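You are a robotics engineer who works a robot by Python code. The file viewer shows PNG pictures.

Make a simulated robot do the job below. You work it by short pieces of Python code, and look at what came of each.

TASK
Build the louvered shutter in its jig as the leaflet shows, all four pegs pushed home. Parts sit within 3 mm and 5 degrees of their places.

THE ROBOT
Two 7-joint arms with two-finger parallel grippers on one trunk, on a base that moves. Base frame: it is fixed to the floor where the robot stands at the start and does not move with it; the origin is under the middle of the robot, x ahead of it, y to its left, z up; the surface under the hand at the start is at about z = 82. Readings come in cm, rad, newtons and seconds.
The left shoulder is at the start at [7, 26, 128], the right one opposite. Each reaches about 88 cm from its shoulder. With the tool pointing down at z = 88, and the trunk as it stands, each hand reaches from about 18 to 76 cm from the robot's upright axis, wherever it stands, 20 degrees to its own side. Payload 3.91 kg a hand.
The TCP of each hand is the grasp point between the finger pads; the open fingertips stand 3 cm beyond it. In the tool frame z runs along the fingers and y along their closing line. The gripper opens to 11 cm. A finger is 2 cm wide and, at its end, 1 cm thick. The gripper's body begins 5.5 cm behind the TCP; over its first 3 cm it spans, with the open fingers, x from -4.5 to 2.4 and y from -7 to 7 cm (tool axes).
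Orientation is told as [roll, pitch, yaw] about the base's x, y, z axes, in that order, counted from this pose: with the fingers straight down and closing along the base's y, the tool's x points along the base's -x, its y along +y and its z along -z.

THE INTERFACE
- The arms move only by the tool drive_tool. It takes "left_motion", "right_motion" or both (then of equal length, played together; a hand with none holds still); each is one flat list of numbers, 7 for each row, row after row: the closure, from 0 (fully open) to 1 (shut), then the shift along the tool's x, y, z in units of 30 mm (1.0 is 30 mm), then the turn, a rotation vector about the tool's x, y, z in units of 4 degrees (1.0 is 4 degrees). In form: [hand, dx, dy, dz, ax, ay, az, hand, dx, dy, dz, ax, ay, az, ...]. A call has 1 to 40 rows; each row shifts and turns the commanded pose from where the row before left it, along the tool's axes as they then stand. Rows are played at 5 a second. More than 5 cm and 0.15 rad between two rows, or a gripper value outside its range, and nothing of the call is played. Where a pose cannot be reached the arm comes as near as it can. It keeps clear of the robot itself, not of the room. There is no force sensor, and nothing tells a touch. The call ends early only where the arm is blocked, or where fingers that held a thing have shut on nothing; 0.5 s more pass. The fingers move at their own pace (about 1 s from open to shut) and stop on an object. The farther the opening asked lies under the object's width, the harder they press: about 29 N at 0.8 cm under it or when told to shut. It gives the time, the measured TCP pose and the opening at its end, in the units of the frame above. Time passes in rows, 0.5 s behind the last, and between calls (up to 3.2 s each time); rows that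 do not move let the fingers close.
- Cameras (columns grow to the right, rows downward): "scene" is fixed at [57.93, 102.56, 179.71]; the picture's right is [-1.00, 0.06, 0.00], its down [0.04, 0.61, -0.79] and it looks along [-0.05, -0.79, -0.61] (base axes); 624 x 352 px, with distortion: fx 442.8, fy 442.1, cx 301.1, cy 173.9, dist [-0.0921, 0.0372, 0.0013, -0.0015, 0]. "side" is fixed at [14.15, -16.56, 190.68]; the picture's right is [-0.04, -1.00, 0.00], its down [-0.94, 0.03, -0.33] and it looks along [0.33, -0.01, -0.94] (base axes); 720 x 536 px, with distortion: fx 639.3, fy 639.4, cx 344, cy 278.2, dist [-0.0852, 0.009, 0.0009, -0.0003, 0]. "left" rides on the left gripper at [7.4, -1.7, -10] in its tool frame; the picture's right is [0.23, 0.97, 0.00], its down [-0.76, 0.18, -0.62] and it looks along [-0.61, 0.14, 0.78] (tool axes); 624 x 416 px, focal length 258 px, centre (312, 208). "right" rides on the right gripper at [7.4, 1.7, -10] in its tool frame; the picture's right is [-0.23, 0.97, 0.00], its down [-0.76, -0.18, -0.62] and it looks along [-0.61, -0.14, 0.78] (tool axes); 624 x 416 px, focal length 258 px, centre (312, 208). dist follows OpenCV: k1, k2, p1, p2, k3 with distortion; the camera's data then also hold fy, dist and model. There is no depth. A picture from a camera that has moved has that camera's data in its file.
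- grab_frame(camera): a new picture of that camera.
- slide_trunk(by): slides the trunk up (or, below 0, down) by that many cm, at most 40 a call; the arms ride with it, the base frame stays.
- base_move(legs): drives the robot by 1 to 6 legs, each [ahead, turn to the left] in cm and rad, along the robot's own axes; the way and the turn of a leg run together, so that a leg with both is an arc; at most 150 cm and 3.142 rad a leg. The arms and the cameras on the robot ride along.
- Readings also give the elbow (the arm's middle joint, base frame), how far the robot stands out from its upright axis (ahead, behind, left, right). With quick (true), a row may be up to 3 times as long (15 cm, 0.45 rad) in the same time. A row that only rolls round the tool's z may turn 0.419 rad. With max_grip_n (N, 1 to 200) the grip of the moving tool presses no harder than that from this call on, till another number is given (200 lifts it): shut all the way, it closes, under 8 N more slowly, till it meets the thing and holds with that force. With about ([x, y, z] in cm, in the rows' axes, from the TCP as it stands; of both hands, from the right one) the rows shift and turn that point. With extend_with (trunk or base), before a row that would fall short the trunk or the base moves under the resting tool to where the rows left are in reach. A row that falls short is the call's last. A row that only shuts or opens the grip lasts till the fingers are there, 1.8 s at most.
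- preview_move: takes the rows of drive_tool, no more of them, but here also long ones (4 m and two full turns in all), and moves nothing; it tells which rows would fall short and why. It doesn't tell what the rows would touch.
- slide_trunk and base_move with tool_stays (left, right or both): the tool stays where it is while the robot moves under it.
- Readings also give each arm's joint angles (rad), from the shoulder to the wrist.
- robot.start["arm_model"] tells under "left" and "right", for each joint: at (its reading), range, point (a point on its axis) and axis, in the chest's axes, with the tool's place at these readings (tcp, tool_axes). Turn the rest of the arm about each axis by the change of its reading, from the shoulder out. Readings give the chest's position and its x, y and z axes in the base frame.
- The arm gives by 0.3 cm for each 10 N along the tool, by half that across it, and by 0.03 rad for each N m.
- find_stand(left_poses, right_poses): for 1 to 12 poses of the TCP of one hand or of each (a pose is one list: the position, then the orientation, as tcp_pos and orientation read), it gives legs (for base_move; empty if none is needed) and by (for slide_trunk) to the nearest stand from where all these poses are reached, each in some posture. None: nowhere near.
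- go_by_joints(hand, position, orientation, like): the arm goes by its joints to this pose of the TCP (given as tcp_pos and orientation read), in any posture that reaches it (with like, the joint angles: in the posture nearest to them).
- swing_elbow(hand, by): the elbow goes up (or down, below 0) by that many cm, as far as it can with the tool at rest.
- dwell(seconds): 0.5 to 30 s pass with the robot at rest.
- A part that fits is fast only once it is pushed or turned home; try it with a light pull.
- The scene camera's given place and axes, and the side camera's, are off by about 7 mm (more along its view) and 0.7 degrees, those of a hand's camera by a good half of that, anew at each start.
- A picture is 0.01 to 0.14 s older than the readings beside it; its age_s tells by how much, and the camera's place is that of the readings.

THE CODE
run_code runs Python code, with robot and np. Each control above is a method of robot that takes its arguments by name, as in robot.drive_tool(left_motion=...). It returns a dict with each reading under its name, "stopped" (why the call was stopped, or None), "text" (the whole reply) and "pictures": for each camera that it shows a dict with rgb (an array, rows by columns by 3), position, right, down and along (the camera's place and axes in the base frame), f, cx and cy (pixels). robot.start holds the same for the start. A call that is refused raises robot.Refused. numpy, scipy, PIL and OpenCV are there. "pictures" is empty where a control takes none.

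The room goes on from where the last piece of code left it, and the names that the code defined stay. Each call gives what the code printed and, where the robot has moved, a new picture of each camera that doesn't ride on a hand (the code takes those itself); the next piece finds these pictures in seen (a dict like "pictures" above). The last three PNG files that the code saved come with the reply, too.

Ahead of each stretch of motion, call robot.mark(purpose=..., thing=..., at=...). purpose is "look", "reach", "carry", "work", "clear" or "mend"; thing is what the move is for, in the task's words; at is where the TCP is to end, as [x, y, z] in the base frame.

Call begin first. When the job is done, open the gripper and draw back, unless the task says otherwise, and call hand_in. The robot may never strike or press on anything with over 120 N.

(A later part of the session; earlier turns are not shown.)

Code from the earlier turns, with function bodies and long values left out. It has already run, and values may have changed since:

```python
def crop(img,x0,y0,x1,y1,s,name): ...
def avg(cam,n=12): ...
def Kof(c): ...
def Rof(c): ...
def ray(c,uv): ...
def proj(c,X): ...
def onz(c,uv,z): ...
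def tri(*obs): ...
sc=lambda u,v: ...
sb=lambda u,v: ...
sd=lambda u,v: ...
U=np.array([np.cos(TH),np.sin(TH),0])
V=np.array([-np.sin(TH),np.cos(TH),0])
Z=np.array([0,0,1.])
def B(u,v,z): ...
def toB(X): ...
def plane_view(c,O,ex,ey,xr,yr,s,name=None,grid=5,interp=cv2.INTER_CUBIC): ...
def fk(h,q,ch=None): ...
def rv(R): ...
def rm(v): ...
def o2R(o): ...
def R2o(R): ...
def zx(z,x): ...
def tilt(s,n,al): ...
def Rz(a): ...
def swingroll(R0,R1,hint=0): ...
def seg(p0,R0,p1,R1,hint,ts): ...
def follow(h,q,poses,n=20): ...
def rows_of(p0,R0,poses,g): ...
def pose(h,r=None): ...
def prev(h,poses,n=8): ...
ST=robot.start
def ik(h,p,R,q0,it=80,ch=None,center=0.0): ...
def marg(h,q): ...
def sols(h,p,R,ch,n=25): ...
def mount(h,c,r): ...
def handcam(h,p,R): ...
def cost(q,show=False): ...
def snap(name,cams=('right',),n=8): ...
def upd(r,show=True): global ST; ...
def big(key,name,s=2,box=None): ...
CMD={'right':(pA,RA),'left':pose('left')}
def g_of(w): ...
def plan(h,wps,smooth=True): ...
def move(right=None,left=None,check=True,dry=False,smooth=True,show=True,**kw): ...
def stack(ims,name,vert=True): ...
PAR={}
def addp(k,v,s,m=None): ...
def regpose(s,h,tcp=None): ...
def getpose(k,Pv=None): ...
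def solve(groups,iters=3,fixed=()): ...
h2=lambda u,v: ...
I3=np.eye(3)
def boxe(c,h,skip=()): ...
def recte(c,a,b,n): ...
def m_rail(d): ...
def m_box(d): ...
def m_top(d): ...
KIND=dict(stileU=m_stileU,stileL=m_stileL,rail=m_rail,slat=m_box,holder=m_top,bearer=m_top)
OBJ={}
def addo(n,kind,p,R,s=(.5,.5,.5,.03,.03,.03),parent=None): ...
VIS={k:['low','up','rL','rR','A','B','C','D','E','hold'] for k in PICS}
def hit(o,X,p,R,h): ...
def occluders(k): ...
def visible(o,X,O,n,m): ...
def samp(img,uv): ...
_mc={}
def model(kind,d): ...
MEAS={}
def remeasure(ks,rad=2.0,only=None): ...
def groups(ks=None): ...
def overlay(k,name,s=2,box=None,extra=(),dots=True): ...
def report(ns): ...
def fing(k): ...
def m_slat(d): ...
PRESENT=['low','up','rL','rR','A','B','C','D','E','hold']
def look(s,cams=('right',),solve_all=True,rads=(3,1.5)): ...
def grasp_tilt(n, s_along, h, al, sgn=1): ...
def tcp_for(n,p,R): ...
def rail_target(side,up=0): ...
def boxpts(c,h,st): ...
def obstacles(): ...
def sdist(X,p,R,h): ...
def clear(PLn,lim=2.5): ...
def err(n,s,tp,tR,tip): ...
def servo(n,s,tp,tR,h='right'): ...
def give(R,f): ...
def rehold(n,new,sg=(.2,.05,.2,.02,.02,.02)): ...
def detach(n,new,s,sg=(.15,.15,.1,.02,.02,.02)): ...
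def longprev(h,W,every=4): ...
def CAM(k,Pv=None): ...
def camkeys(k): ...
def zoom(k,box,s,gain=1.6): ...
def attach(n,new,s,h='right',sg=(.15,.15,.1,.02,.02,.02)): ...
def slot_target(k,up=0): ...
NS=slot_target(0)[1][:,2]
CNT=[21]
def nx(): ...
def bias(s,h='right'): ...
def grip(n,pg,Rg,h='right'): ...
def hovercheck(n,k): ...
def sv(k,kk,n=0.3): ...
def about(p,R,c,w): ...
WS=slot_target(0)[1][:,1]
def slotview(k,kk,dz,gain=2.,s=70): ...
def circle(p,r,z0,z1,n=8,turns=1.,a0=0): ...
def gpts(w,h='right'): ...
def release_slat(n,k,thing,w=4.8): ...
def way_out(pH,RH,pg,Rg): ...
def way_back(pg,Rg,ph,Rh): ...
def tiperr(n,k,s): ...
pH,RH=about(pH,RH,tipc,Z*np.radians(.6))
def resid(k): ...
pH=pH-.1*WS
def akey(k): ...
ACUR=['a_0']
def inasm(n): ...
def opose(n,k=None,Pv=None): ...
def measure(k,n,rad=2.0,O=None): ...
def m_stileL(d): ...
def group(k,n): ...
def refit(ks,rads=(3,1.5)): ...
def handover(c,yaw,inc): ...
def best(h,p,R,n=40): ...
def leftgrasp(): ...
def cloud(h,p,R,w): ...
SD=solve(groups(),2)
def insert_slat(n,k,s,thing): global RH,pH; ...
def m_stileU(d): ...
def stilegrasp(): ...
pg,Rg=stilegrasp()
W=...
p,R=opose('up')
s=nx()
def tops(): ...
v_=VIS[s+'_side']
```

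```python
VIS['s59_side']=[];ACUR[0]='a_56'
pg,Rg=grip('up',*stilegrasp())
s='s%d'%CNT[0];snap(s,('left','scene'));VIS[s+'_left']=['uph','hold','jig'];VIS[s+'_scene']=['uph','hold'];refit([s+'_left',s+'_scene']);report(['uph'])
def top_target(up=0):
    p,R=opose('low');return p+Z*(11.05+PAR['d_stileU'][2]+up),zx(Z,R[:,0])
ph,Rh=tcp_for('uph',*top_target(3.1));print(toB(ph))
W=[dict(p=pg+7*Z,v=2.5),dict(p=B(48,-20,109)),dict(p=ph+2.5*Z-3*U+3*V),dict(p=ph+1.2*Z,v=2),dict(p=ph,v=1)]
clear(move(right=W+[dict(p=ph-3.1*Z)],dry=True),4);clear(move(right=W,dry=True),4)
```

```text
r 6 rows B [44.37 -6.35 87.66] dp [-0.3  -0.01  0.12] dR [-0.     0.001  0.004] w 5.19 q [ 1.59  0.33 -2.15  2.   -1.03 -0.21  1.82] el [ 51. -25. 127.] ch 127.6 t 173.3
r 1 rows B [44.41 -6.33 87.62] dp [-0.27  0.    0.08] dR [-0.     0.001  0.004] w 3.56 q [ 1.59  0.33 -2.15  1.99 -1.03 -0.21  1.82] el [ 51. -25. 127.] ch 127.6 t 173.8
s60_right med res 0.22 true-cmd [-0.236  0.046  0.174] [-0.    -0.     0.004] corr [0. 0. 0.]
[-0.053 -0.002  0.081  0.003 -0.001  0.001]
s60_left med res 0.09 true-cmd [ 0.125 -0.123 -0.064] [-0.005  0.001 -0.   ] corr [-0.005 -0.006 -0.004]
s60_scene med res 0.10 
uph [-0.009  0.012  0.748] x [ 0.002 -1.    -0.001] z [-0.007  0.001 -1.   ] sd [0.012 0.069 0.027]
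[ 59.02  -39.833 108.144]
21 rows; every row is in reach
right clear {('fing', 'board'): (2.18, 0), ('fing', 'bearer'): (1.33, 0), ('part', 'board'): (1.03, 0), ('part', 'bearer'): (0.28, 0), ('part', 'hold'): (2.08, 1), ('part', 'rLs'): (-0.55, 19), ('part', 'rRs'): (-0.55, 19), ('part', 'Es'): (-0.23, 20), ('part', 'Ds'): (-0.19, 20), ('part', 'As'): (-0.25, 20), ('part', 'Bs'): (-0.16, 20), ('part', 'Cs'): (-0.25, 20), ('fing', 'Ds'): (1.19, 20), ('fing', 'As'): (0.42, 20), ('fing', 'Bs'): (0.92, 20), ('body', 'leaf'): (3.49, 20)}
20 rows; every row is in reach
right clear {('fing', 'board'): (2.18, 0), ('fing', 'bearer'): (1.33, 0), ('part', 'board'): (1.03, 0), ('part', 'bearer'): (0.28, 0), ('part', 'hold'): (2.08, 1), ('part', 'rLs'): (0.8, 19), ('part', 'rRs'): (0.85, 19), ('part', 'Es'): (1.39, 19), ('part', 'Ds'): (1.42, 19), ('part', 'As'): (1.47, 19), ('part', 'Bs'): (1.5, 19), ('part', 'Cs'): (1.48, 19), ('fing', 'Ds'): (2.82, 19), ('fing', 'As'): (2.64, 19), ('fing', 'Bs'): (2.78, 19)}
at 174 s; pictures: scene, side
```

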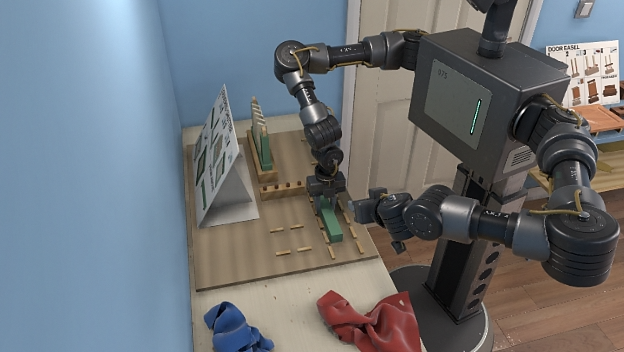

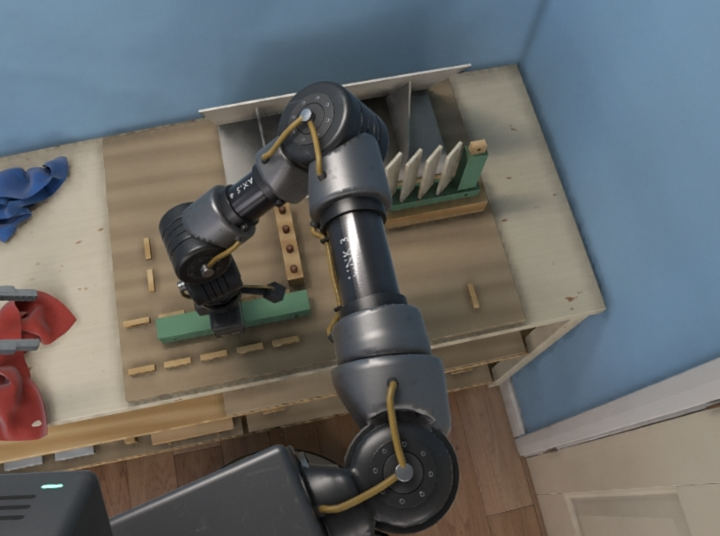

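```python
robot.mark(purpose='carry',thing='top stile',at=(ph-3.1*Z).tolist())
for w_ in W[2:]: w_['p']=w_['p']+.12*U
move(right=W)
ARM={}
_occ0=occluders
def occluders(k):
    O=_occ0(k)
    for a,b,r_ in ARM.get(k.split('_')[0],[]):
        d=b-a;O.append(('arm',(a+b)/2,zx(d,Z+.01*U),np.array([r_,r_,np.linalg.norm(d)/2+r_*.9])))
    return O
def look4(only=None,rads=(3,1.5)):
    s=nx();look(s,('right','left','side','scene'),solve_all=False)
    pts=fk('right',np.array(ST['right_joint angles']),np.array([0,0,ST['chest position'][2]]))[2]@Rz(ST['robot x, y, heading'][2]).T
    ARM[s]=[(pts[1],pts[3],6),(pts[3],pts[4],5),(pts[4],pts[5],4.5)]
    for c in('left','side','scene'): VIS[s+'_'+c]=[n for n in PRESENT]
    for rad in rads:
        remeasure([s+'_'+c for c in('right','left','side','scene')],rad)
        for c in('right','left','side','scene'):
            for n in('Es','Ds','As','Bs','Cs'): MEAS[s+'_'+c,n]=(np.zeros((0,7)),np.zeros((0,3)))
        globals()['SD']=solve(groups(),2)
    for c in('right','left','side','scene'):resid(s+'_'+c)
    print('true-cmd',toB(bias(s)[0]),toB(rv(bias(s)[1])),'asm',PAR[akey(s)],SD.get(akey(s)))
    return s
def toperr(n,s):
    p,R=opose(n,s+'_x');tp,tR=top_target();print('centre',toB(p-tp),'L',toB(p+10.5*R[:,1]-tp-10.5*tR[:,1]),'R',toB(p-10.5*R[:,1]-tp+10.5*tR[:,1]),'rot',np.degrees(toB(rv(R@tR.T))).round(2));return p-tp
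s=look4();toperr('uph',s);report(['uph','rLs','rRs','low'])
def views(s):
    overlay(s+'_right','a.png',2.2,(0,0,624,300));overlay(s+'_side','b.png',6,(310,90,530,240))
    stack([overlay(s+'_scene',None,9,(230,65,305,185)),overlay(s+'_left',None,9,(315,85,405,205)).rotate(180)],'c.png',False)
views(s)
```

```text
r 20 rows B [ 59.01 -39.75 108.3 ] dp [-0.13  0.08  0.16] dR [-0.     0.001  0.004] w 3.56 q [ 2.21  1.   -2.36  1.62 -1.32  0.32  0.74] el [ 38. -50. 139.] ch 127.6 t 178.5
s61_right {'jig': 0.34, 'uph': 0.24}
s61_left {'low': 0.21, 'hold': 0.07, 'rLs': 0.19, 'rRs': 0.08, 'jig': 0.19, 'uph': 0.16}
s61_side {'low': 0.15, 'hold': 0.07, 'rLs': 0.1, 'rRs': 0.07, 'jig': 0.33, 'uph': 0.11}
s61_scene {'low': 0.76, 'hold': 0.12, 'rLs': 0.36, 'jig': 0.2, 'uph': 0.14}
true-cmd [-0.048  0.054  0.098] [-0.001 -0.     0.004] asm [-0.08   0.029  0.001] [0.01  0.01  0.001]
centre [0.08  0.027 3.189] L [0.11  0.027 3.177] R [0.05  0.027 3.2  ] rot [-0.06  0.04 -0.16]
uph [0.015 0.008 0.757] x [ 0.002 -1.     0.002] z [-0.005 -0.002 -1.   ] sd [0.011 0.043 0.022]
rLs [ 59.015 -29.296  95.389] x [ 0.001  0.002 -1.   ] z [-1.     0.006 -0.001] sd [0.016 0.011 0.012]
rRs [ 59.008 -50.333  95.376] x [-0.001  0.    -1.   ] z [-1.    -0.01   0.001] sd [0.018 0.014 0.016]
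low [ 59.004 -39.818  89.87 ] x [ 1. -0. -0.] z [ 0.    -0.001  1.   ] sd [0.012 0.011 0.015]
at 179 s; pictures: scene, side, a.png, b.png, c.png
```

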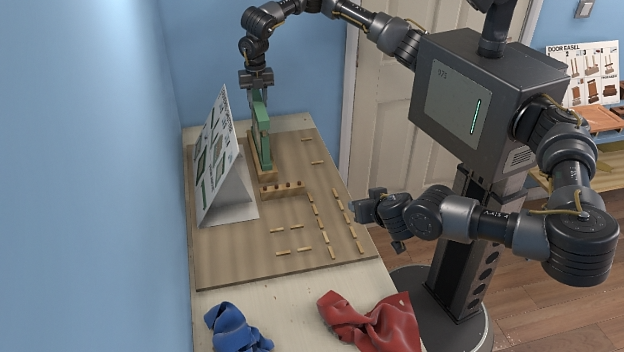

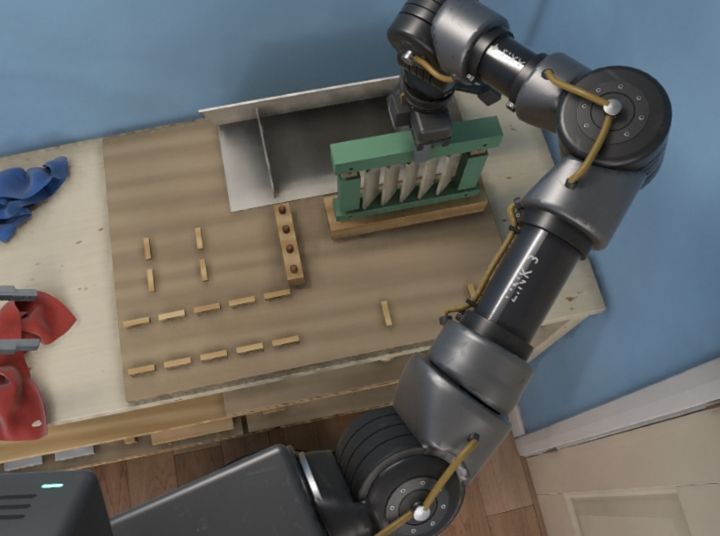

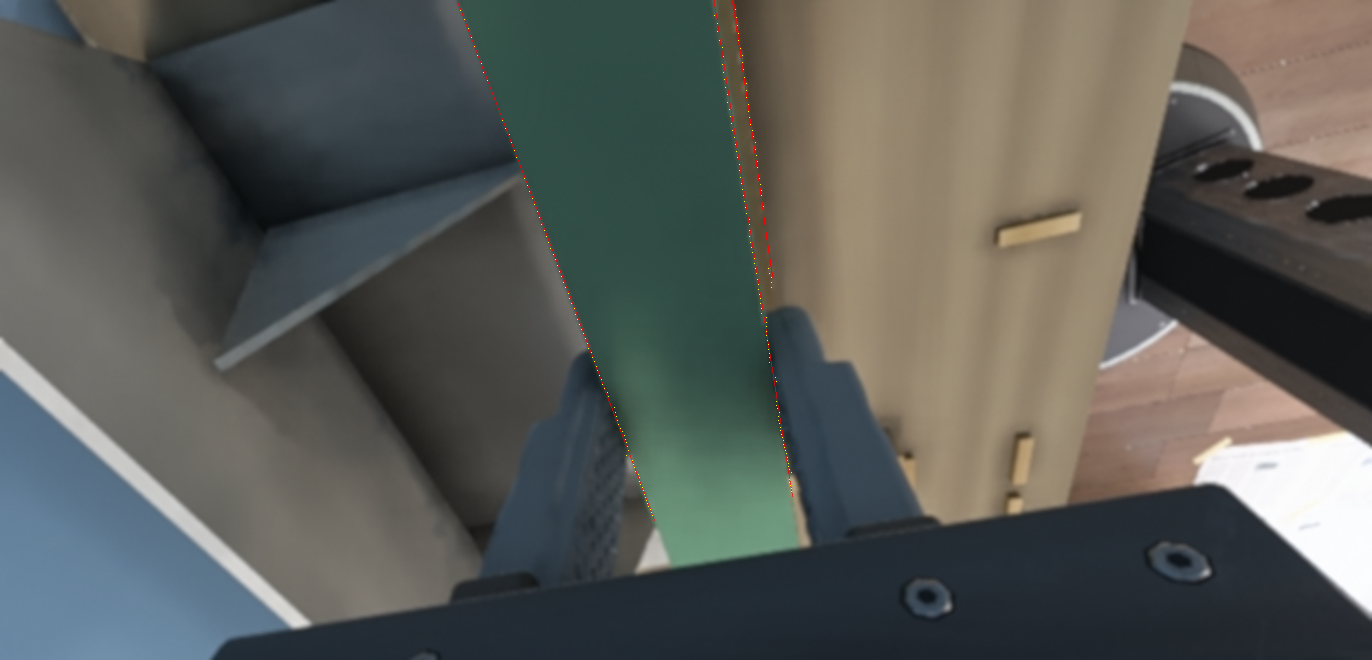

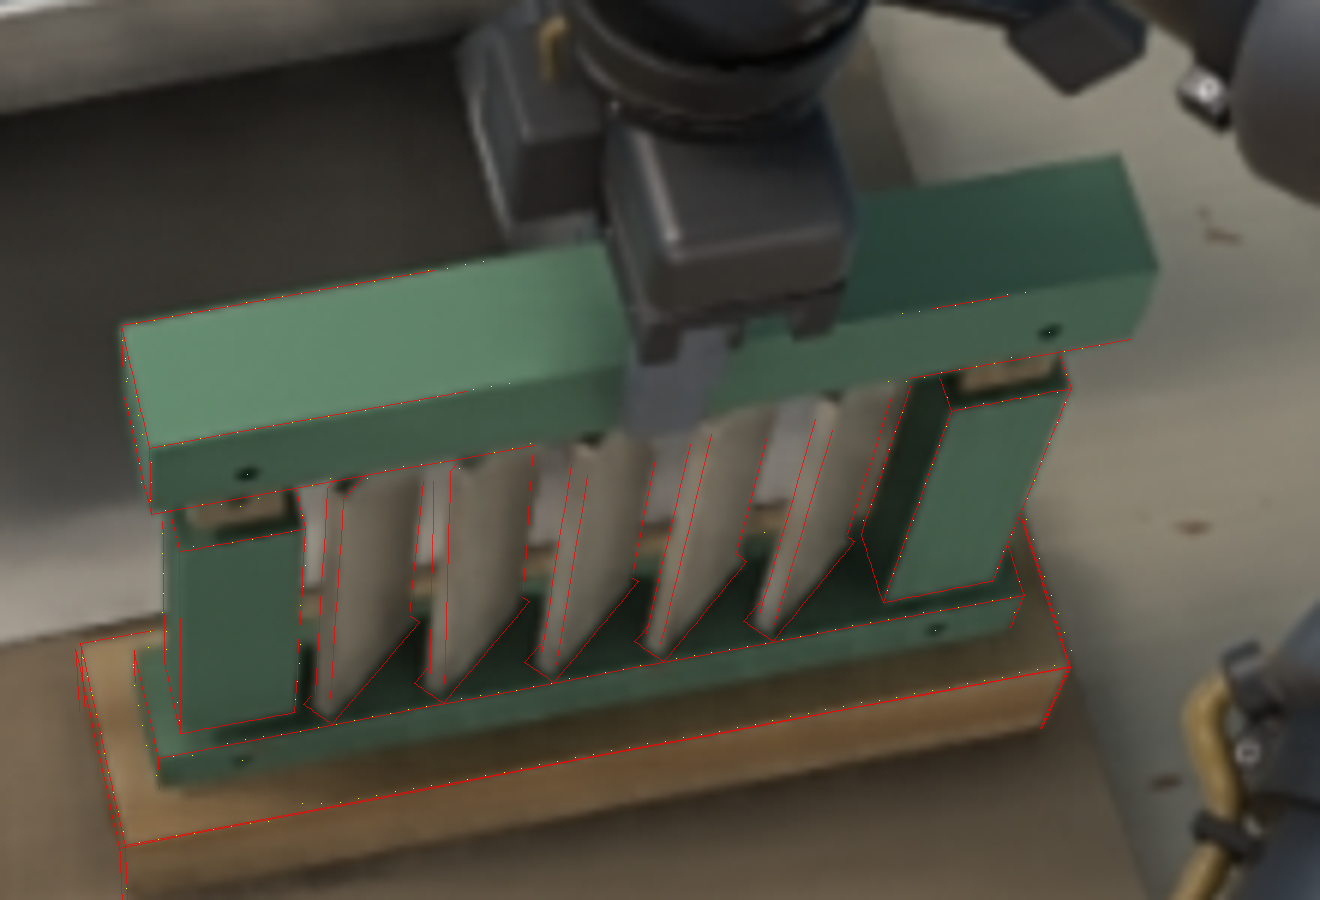

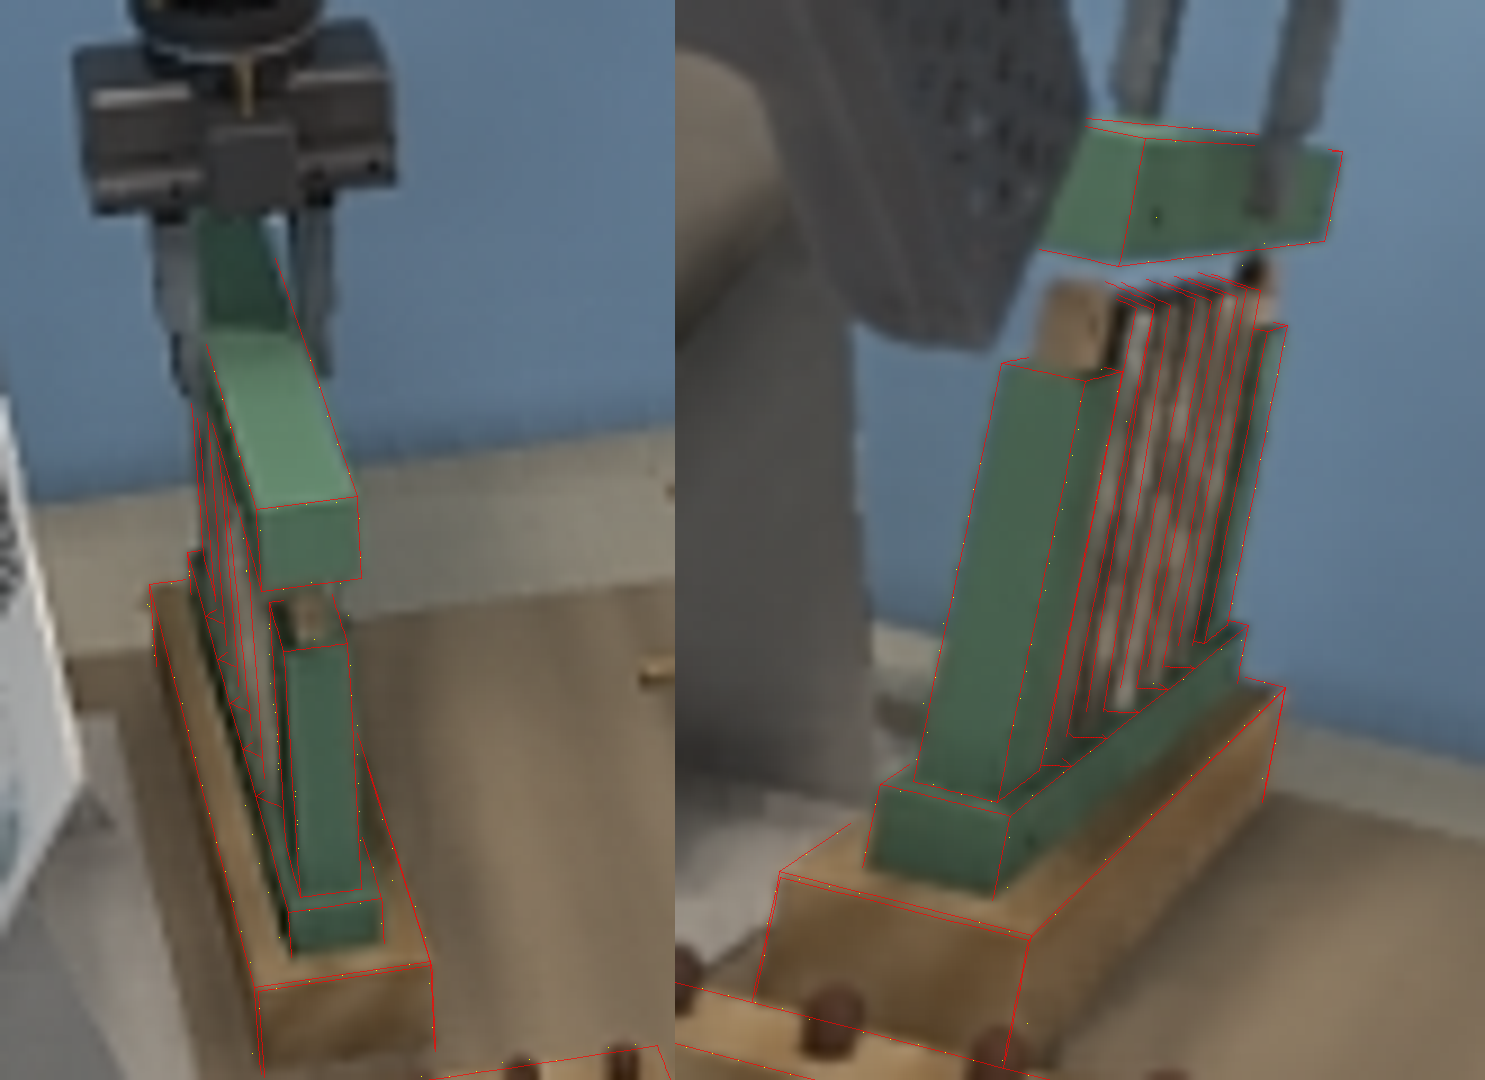

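```python
ACUR[0]='a_61'
pH,RH=servo('uph',s,*top_target())
move(right=[dict(p=pH+2.7*Z,R=RH),dict(p=pH+1.7*Z,v=.25)])
dz=(pose('right')[0]-CMD['right'][0])[2]
if dz<.3: move(right=[dict(p=pH+.85*Z,v=.2)])
rehold('uph','uph2',(.03,.1,.1,.02,.005,.005))
s=look4();toperr('uph2',s);print(PAR['o_uph2']);views(s)
```

```text
r 6 rows B [ 58.84 -39.87 106.81] dp [-0.21 -0.    0.15] dR [-0.001  0.002  0.001] w 3.56 q [ 2.18  1.02 -2.35  1.63 -1.3   0.29  0.75] el [ 38. -50. 138.] ch 127.6 t 180.1
r 6 rows B [ 59.01 -39.84 106.18] dp [-0.04  0.03  0.37] dR [-0.    -0.002  0.002] w 3.56 q [ 2.16  1.02 -2.35  1.63 -1.29  0.28  0.76] el [ 38. -50. 138.] ch 127.61 t 181.5
s62_right {'jig': 0.26, 'uph2': 0.2}
s62_left {'low': 1.09, 'hold': 0.09, 'rLs': 0.29, 'rRs': 0.09, 'jig': 0.18, 'uph2': 0.2}
s62_side {'low': 0.18, 'hold': 0.07, 'rLs': 0.1, 'rRs': 0.08, 'jig': 0.3, 'uph2': 0.1}
s62_scene {'low': 0.79, 'hold': 0.12, 'rLs': 0.27, 'jig': 0.21, 'uph2': 0.07}
true-cmd [-0.027  0.134  0.409] [-0.002 -0.003  0.001] asm [-0.087  0.053  0.001] [0.012 0.012 0.001]
centre [0.032 0.062 1.15 ] L [0.051 0.062 1.175] R [0.013 0.062 1.126] rot [ 0.14 -0.13 -0.1 ]
[ 0.005 -0.013 -0.012  0.003  0.001  0.001]
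at 182 s; pictures: scene, side, a.png, b.png, c.png
```

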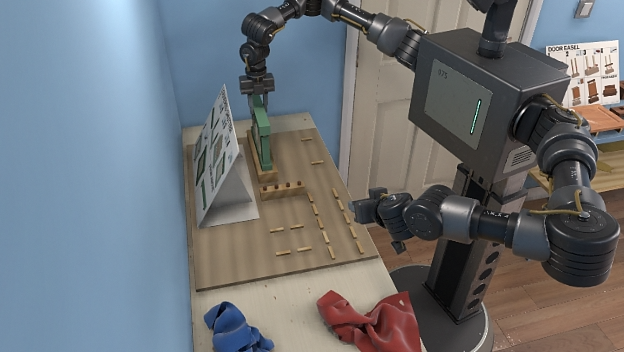

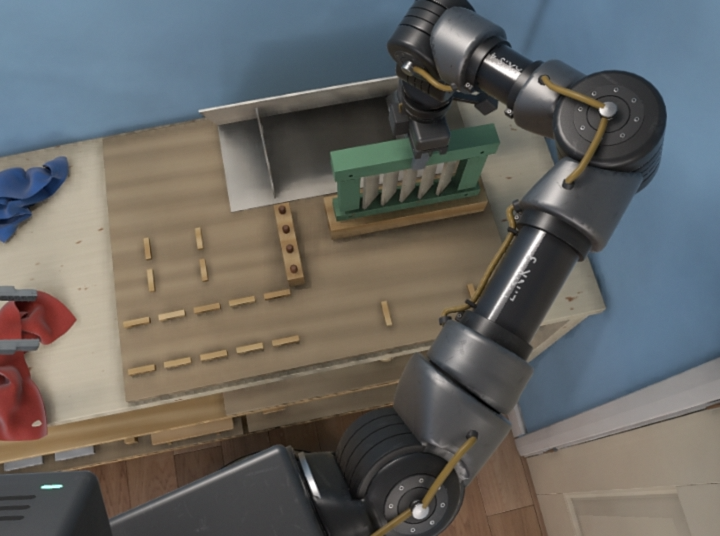

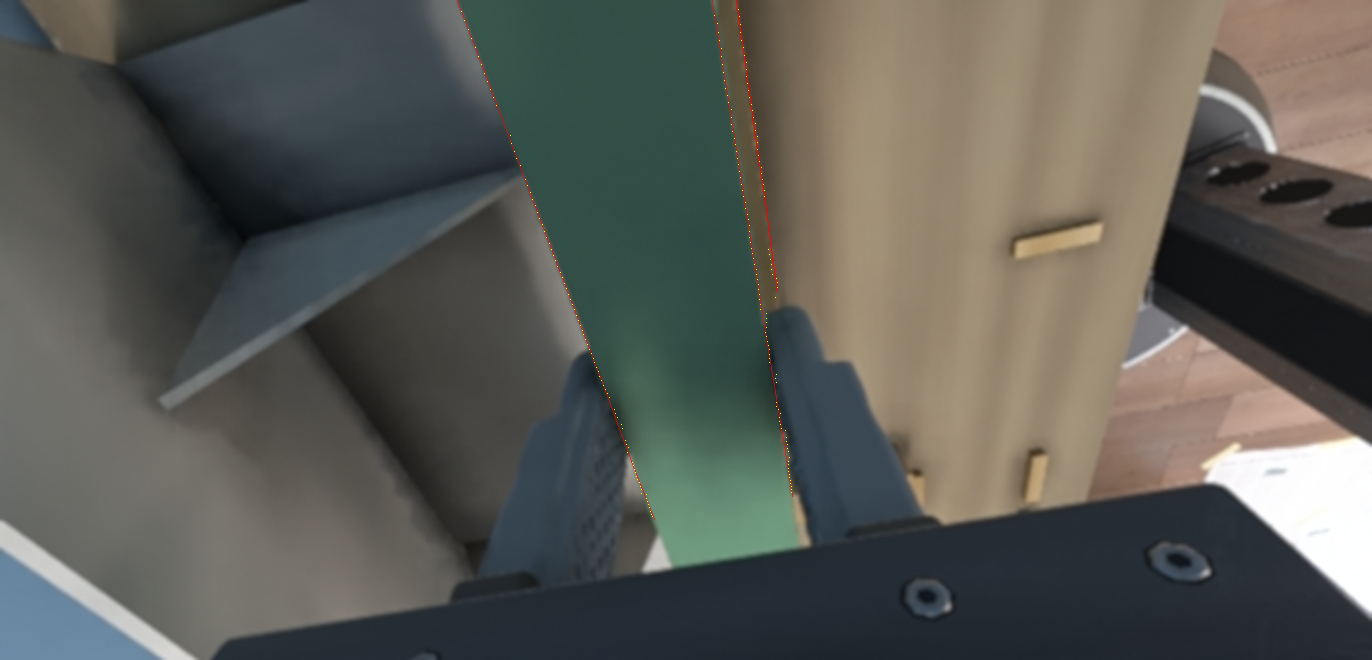

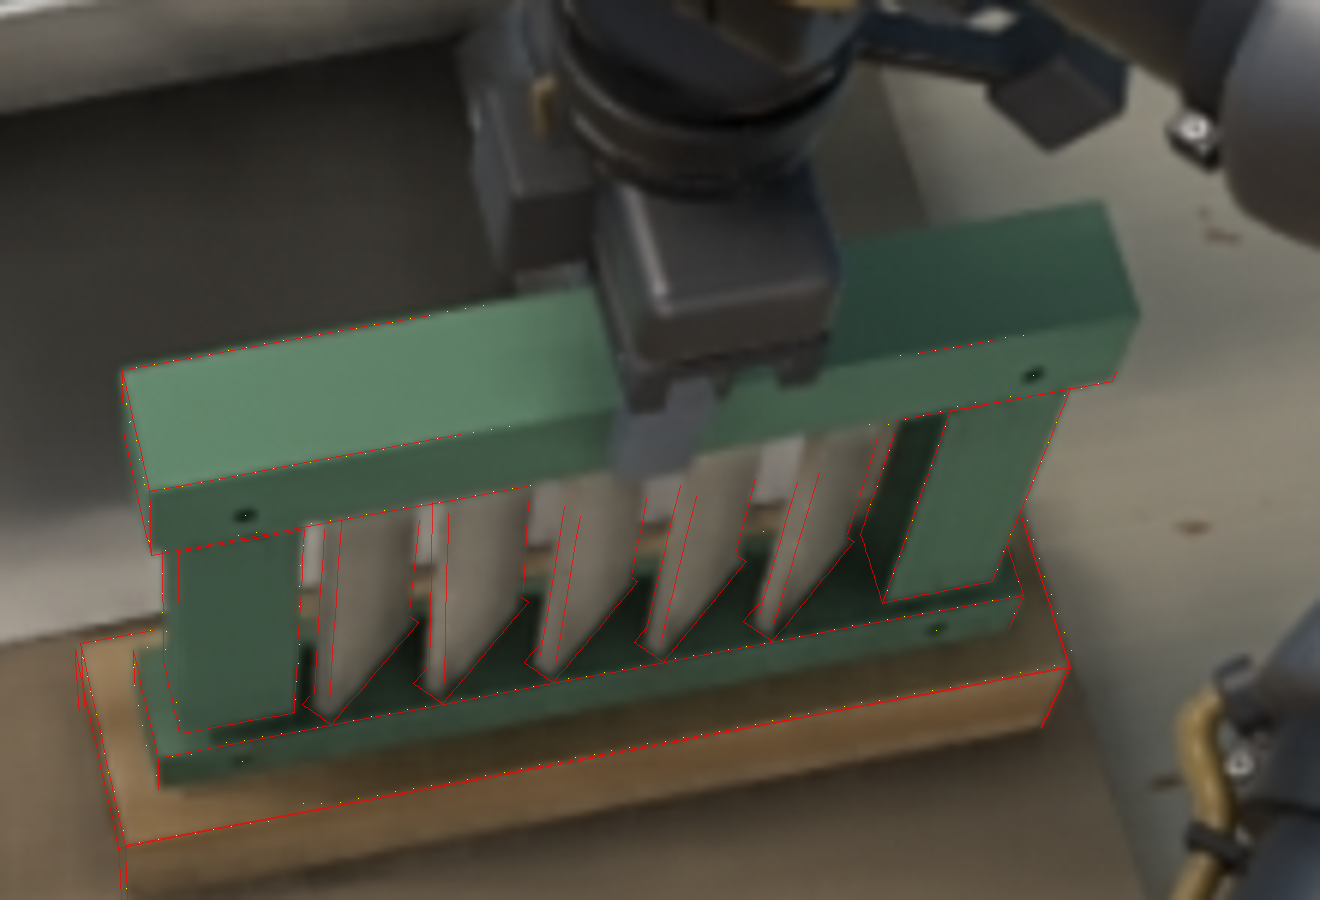

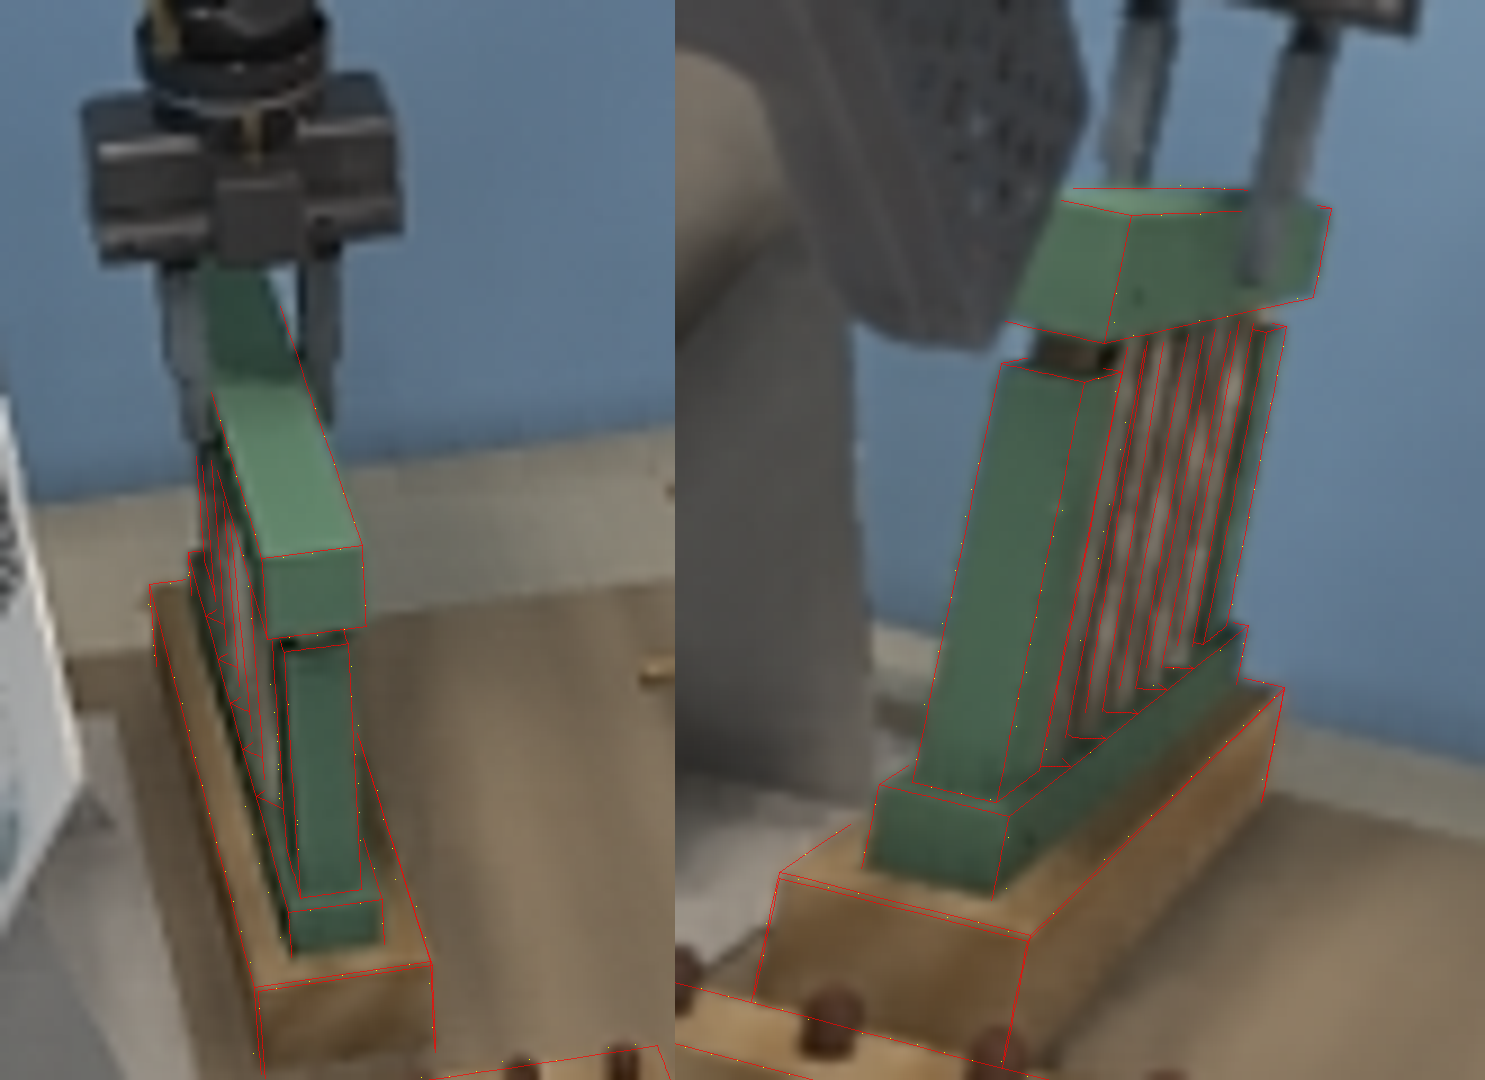

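```python
robot.mark(purpose='work',thing='top stile',at=pH.tolist())
move(right=[dict(p=pH+.05*Z,v=.2)])
rehold('uph2','uph3',(.03,.1,.2,.03,.005,.005))
s=look4();toperr('uph3',s);print(PAR['o_uph3'])
def view1(s): stack([overlay(s+'_side',None,3.6,(310,90,530,240)),overlay(s+'_left',None,6,(315,110,405,200)).rotate(180)],'c.png',False)
view1(s)
```

```text
r 5 rows B [ 58.92 -39.65 106.25] dp [-0.13  0.22  1.24] dR [-0.    -0.014 -0.001] w 3.56 q [ 2.16  1.02 -2.35  1.63 -1.28  0.27  0.76] el [ 38. -50. 138.] ch 127.56 t 182.8
s63_right {'jig': 0.25, 'uph3': 0.2}
s63_left {'low': 0.2, 'hold': 0.07, 'rLs': 0.3, 'rRs': 0.1, 'jig': 0.19, 'uph3': 0.16}
s63_side {'low': 0.15, 'hold': 0.07, 'rLs': 0.26, 'rRs': 0.15, 'jig': 0.26, 'uph3': 0.1}
s63_scene {'low': 0.79, 'hold': 0.12, 'rLs': 0.32, 'jig': 0.21, 'uph3': 0.11}
true-cmd [-0.005  0.309  1.239] [-0.002 -0.014  0.   ] asm [-0.085  0.123  0.   ] [0.013 0.013 0.001]
centre [0.072 0.244 1.136] L [0.091 0.244 1.149] R [0.053 0.244 1.123] rot [ 0.07 -0.82 -0.1 ]
[ 0.004  0.005 -0.04  -0.002 -0.001  0.   ]
at 183 s; pictures: scene, side, c.png
```

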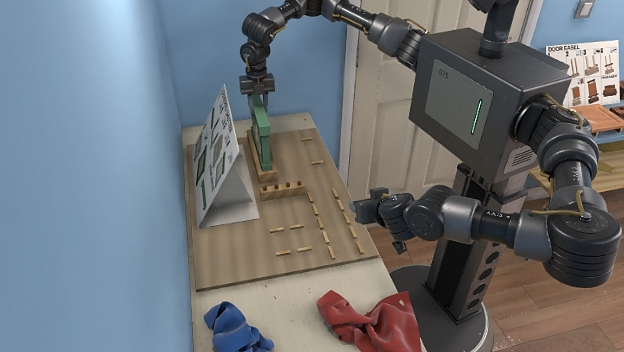

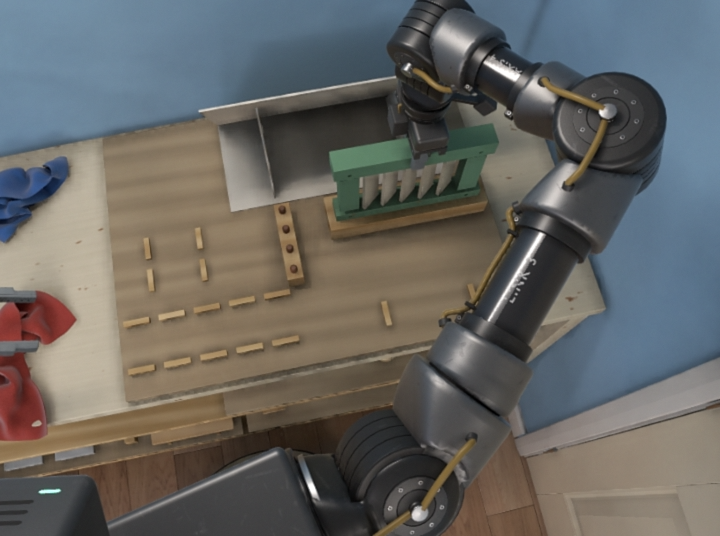

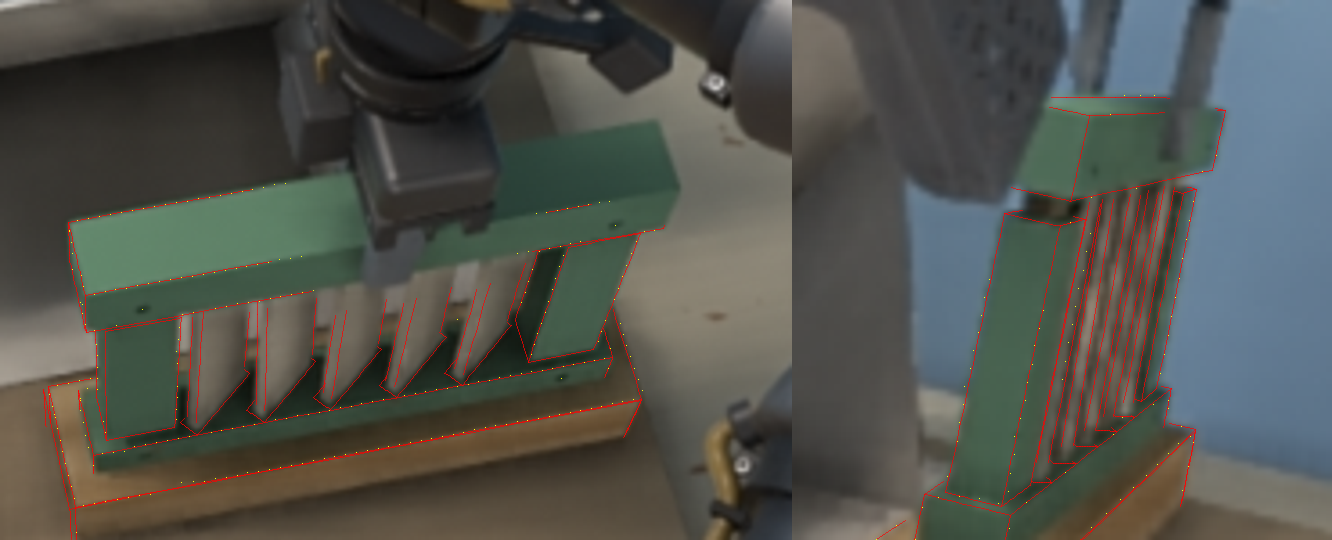

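```python
import inspect
print(toB(CMD['right'][0]), toB(pH), toB(pose('right')[0]))
```

```text
[ 59.055 -39.87  105.005] [ 59.055 -39.87  104.955] [ 58.921 -39.654 106.25 ]
at 183 s; pictures: none, as the robot has not moved
```

```python
for n in PRESENT:
    p,R=opose(n,'s63_x');print(n,OBJ[n][0],toB(p).round(3),np.degrees(toB(R[:,2])).round(2),np.degrees(toB(R[:,0])).round(2),PAR['d_'+OBJ[n][0]].round(3))
stack([zoom('s63_left',(300,70,420,220),6).rotate(180),zoom('s63_scene',(220,55,315,195),6)],'a.png',False)
zoom('s63_side',(300,80,540,250),5).save('b.png')
zoom('s63_right',(0,0,624,416),2,1.2).save('c.png')
```

```text
low stileL [ 58.989 -39.732  89.876] [ 0.02 -0.03 57.3 ] [57.3  -0.01 -0.02] [ 3.545 25.994  2.32  10.522  1.207  2.427  3.303  0.698  4.2    1.05   6.6   29.     4.2    1.215]
hold holder [ 55.737 -17.869  87.097] [ 0.   -0.05 57.3 ] [57.3  -0.07 -0.01] [14.589  2.786  3.212]
rLs rail [ 59.003 -29.214  95.387] [-57.29   0.39  -0.04] [  0.04   0.15 -57.3 ] [11.023  3.375  2.325  2.3    2.4    1.26   6.688]
rRs rail [ 58.994 -50.241  95.374] [-57.29  -0.53   0.08] [ -0.08   0.02 -57.3 ] [11.023  3.375  2.325  2.3    2.4    1.26   6.688]
Es slat [ 58.974 -33.123  95.537] [-44.05 -36.64   0.11] [ -0.09  -0.06 -57.3 ] [14.152  3.805  0.53 ]
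Ds slat [ 59.076 -36.313  95.486] [-44.08 -36.5    2.76] [ -1.61  -2.38 -57.22] [14.152  3.805  0.53 ]
As slat [ 58.951 -39.77   95.461] [-43.82 -36.91   0.7 ] [ -0.49  -0.5  -57.29] [14.152  3.805  0.53 ]
jig jig [ 59.047 -39.877  87.63 ] [ 0.01 -0.01 57.3 ] [57.3  -0.02 -0.01] [ 6.704 28.758  4.226]
Bs slat [ 58.958 -42.951  95.435] [-43.87 -36.86   0.06] [ -0.06  -0.03 -57.3 ] [14.152  3.805  0.53 ]
Cs slat [ 58.942 -46.365  95.44 ] [-43.72 -37.03   0.44] [ -0.83   0.3  -57.29] [14.152  3.805  0.53 ]
uph3 stileU [ 59.062 -39.579 105.435] [-0.82 -0.07 57.29] [57.29 -0.08  0.82] [ 3.555 25.975  3.372]
at 183 s; pictures: a.png, b.png, c.png
```

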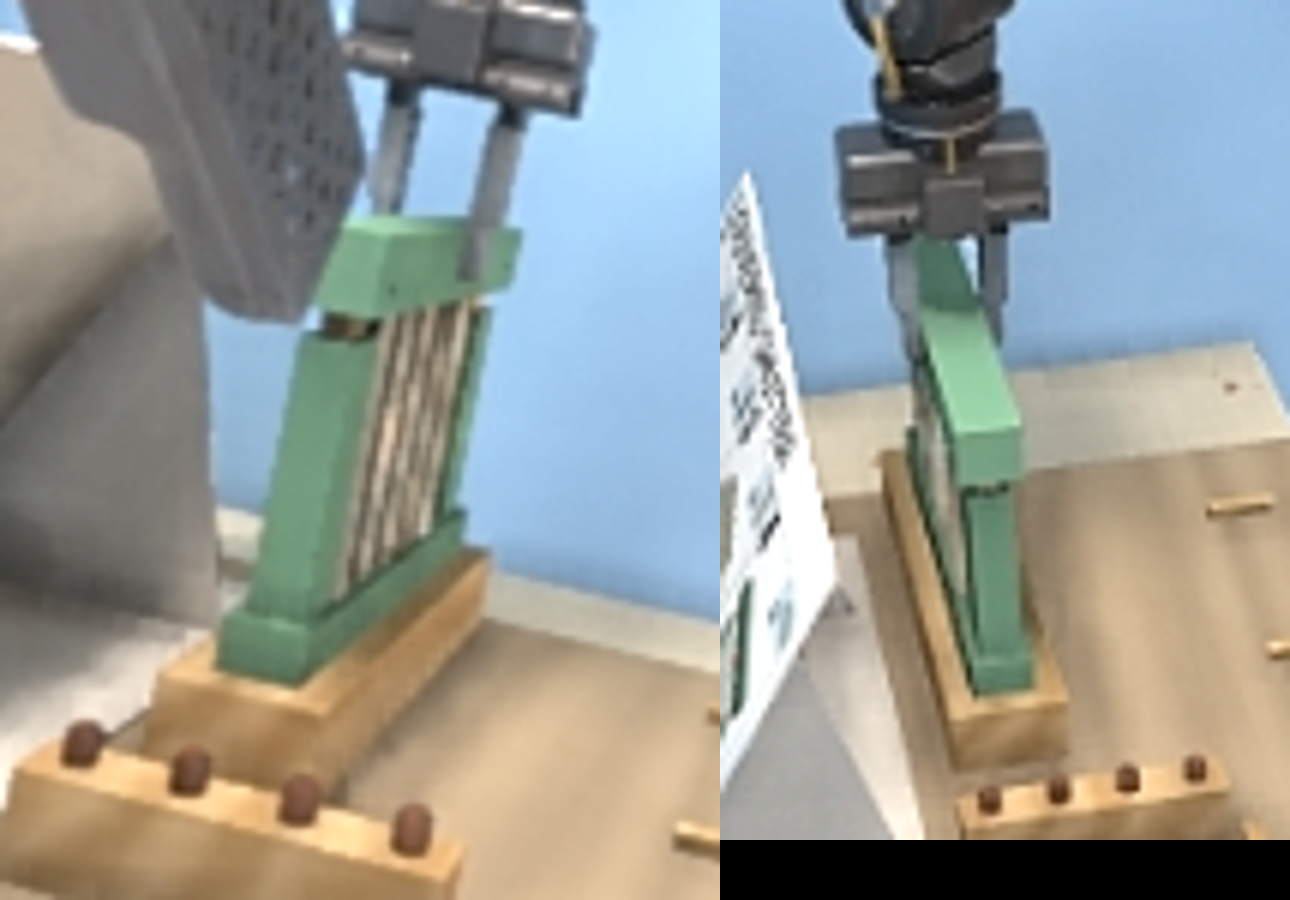

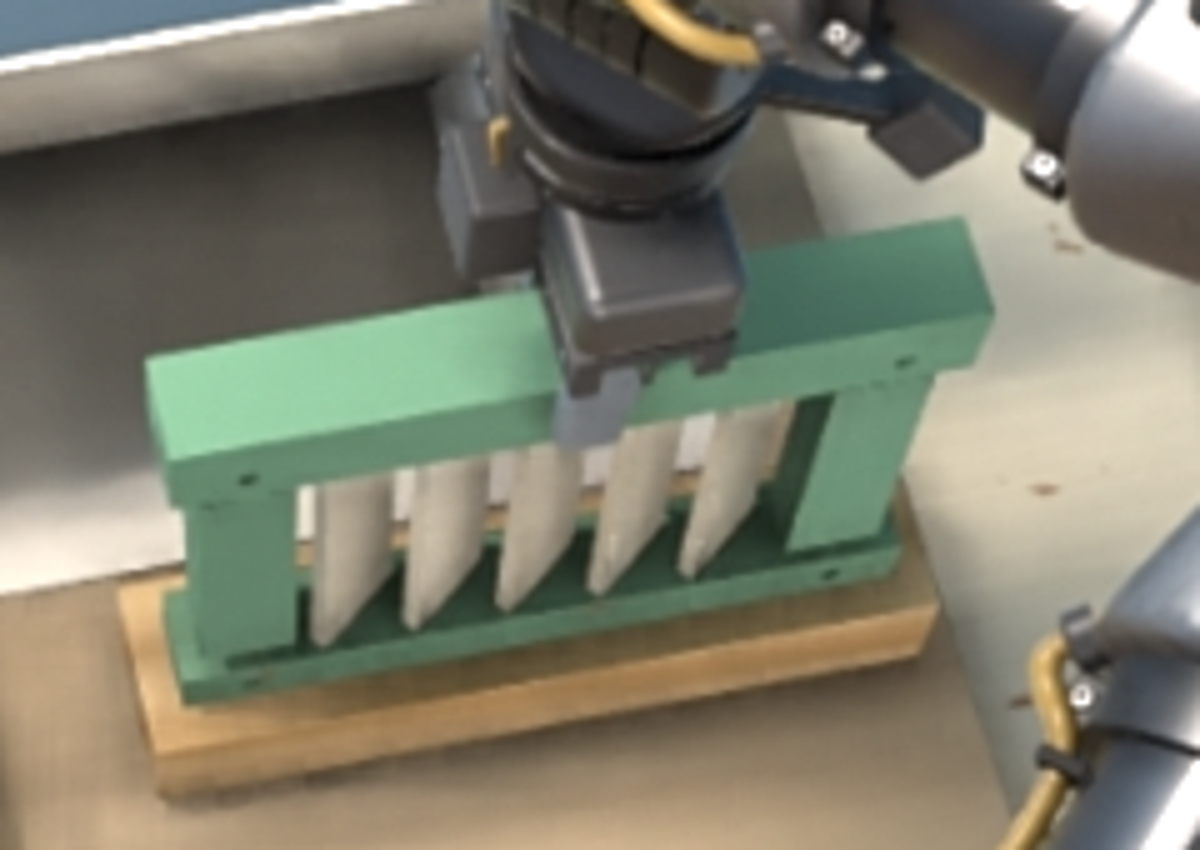

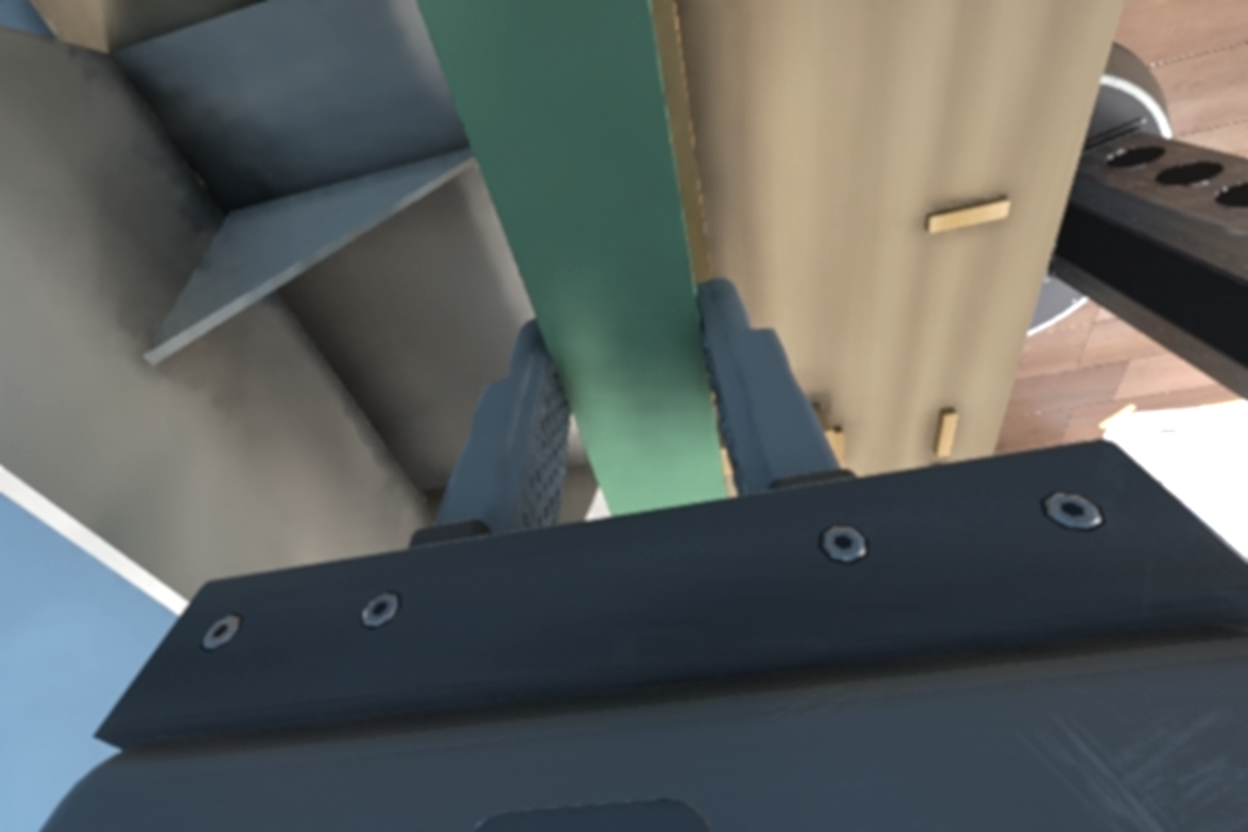

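```python
robot.mark(purpose='mend',thing='top stile',at=(pH+1.3*Z).tolist())
move(right=[dict(p=pH+1.32*Z+.1*V-.05*U,R=RH,n=3)],smooth=False)
rehold('uph3','uph4',(.03,.1,.2,.03,.005,.005)); s=look4(); toperr('uph4',s); view1(s)
print(toB(opose('low',s+'_x')[0]))
```

```text
r 3 rows B [ 58.9  -39.7  106.43] dp [-0.1   0.07  0.15] dR [0.001 0.002 0.001] w 3.56 q [ 2.17  1.02 -2.34  1.64 -1.3   0.29  0.76] el [ 37. -50. 138.] ch 127.57 t 183.9
s64_right {'jig': 0.35, 'uph4': 0.18}
s64_left {'low': 1.12, 'hold': 0.08, 'rLs': 0.23, 'rRs': 0.13, 'jig': 0.21, 'uph4': 0.25}
s64_side {'low': 0.13, 'hold': 0.07, 'rLs': 0.11, 'rRs': 0.08, 'jig': 0.23, 'uph4': 0.1}
s64_scene {'low': 1.13, 'hold': 0.14, 'rLs': 0.36, 'jig': 0.21, 'uph4': 0.06}
true-cmd [-0.05   0.131  0.217] [-0.001 -0.     0.   ] asm [-0.087  0.083  0.   ] [0.013 0.012 0.001]
centre [-0.034  0.138  1.389] L [-0.011  0.138  1.395] R [-0.056  0.138  1.383] rot [ 0.03 -0.04 -0.12]
[ 58.986 -39.771  89.879]
at 184 s; pictures: scene, side, c.png
```

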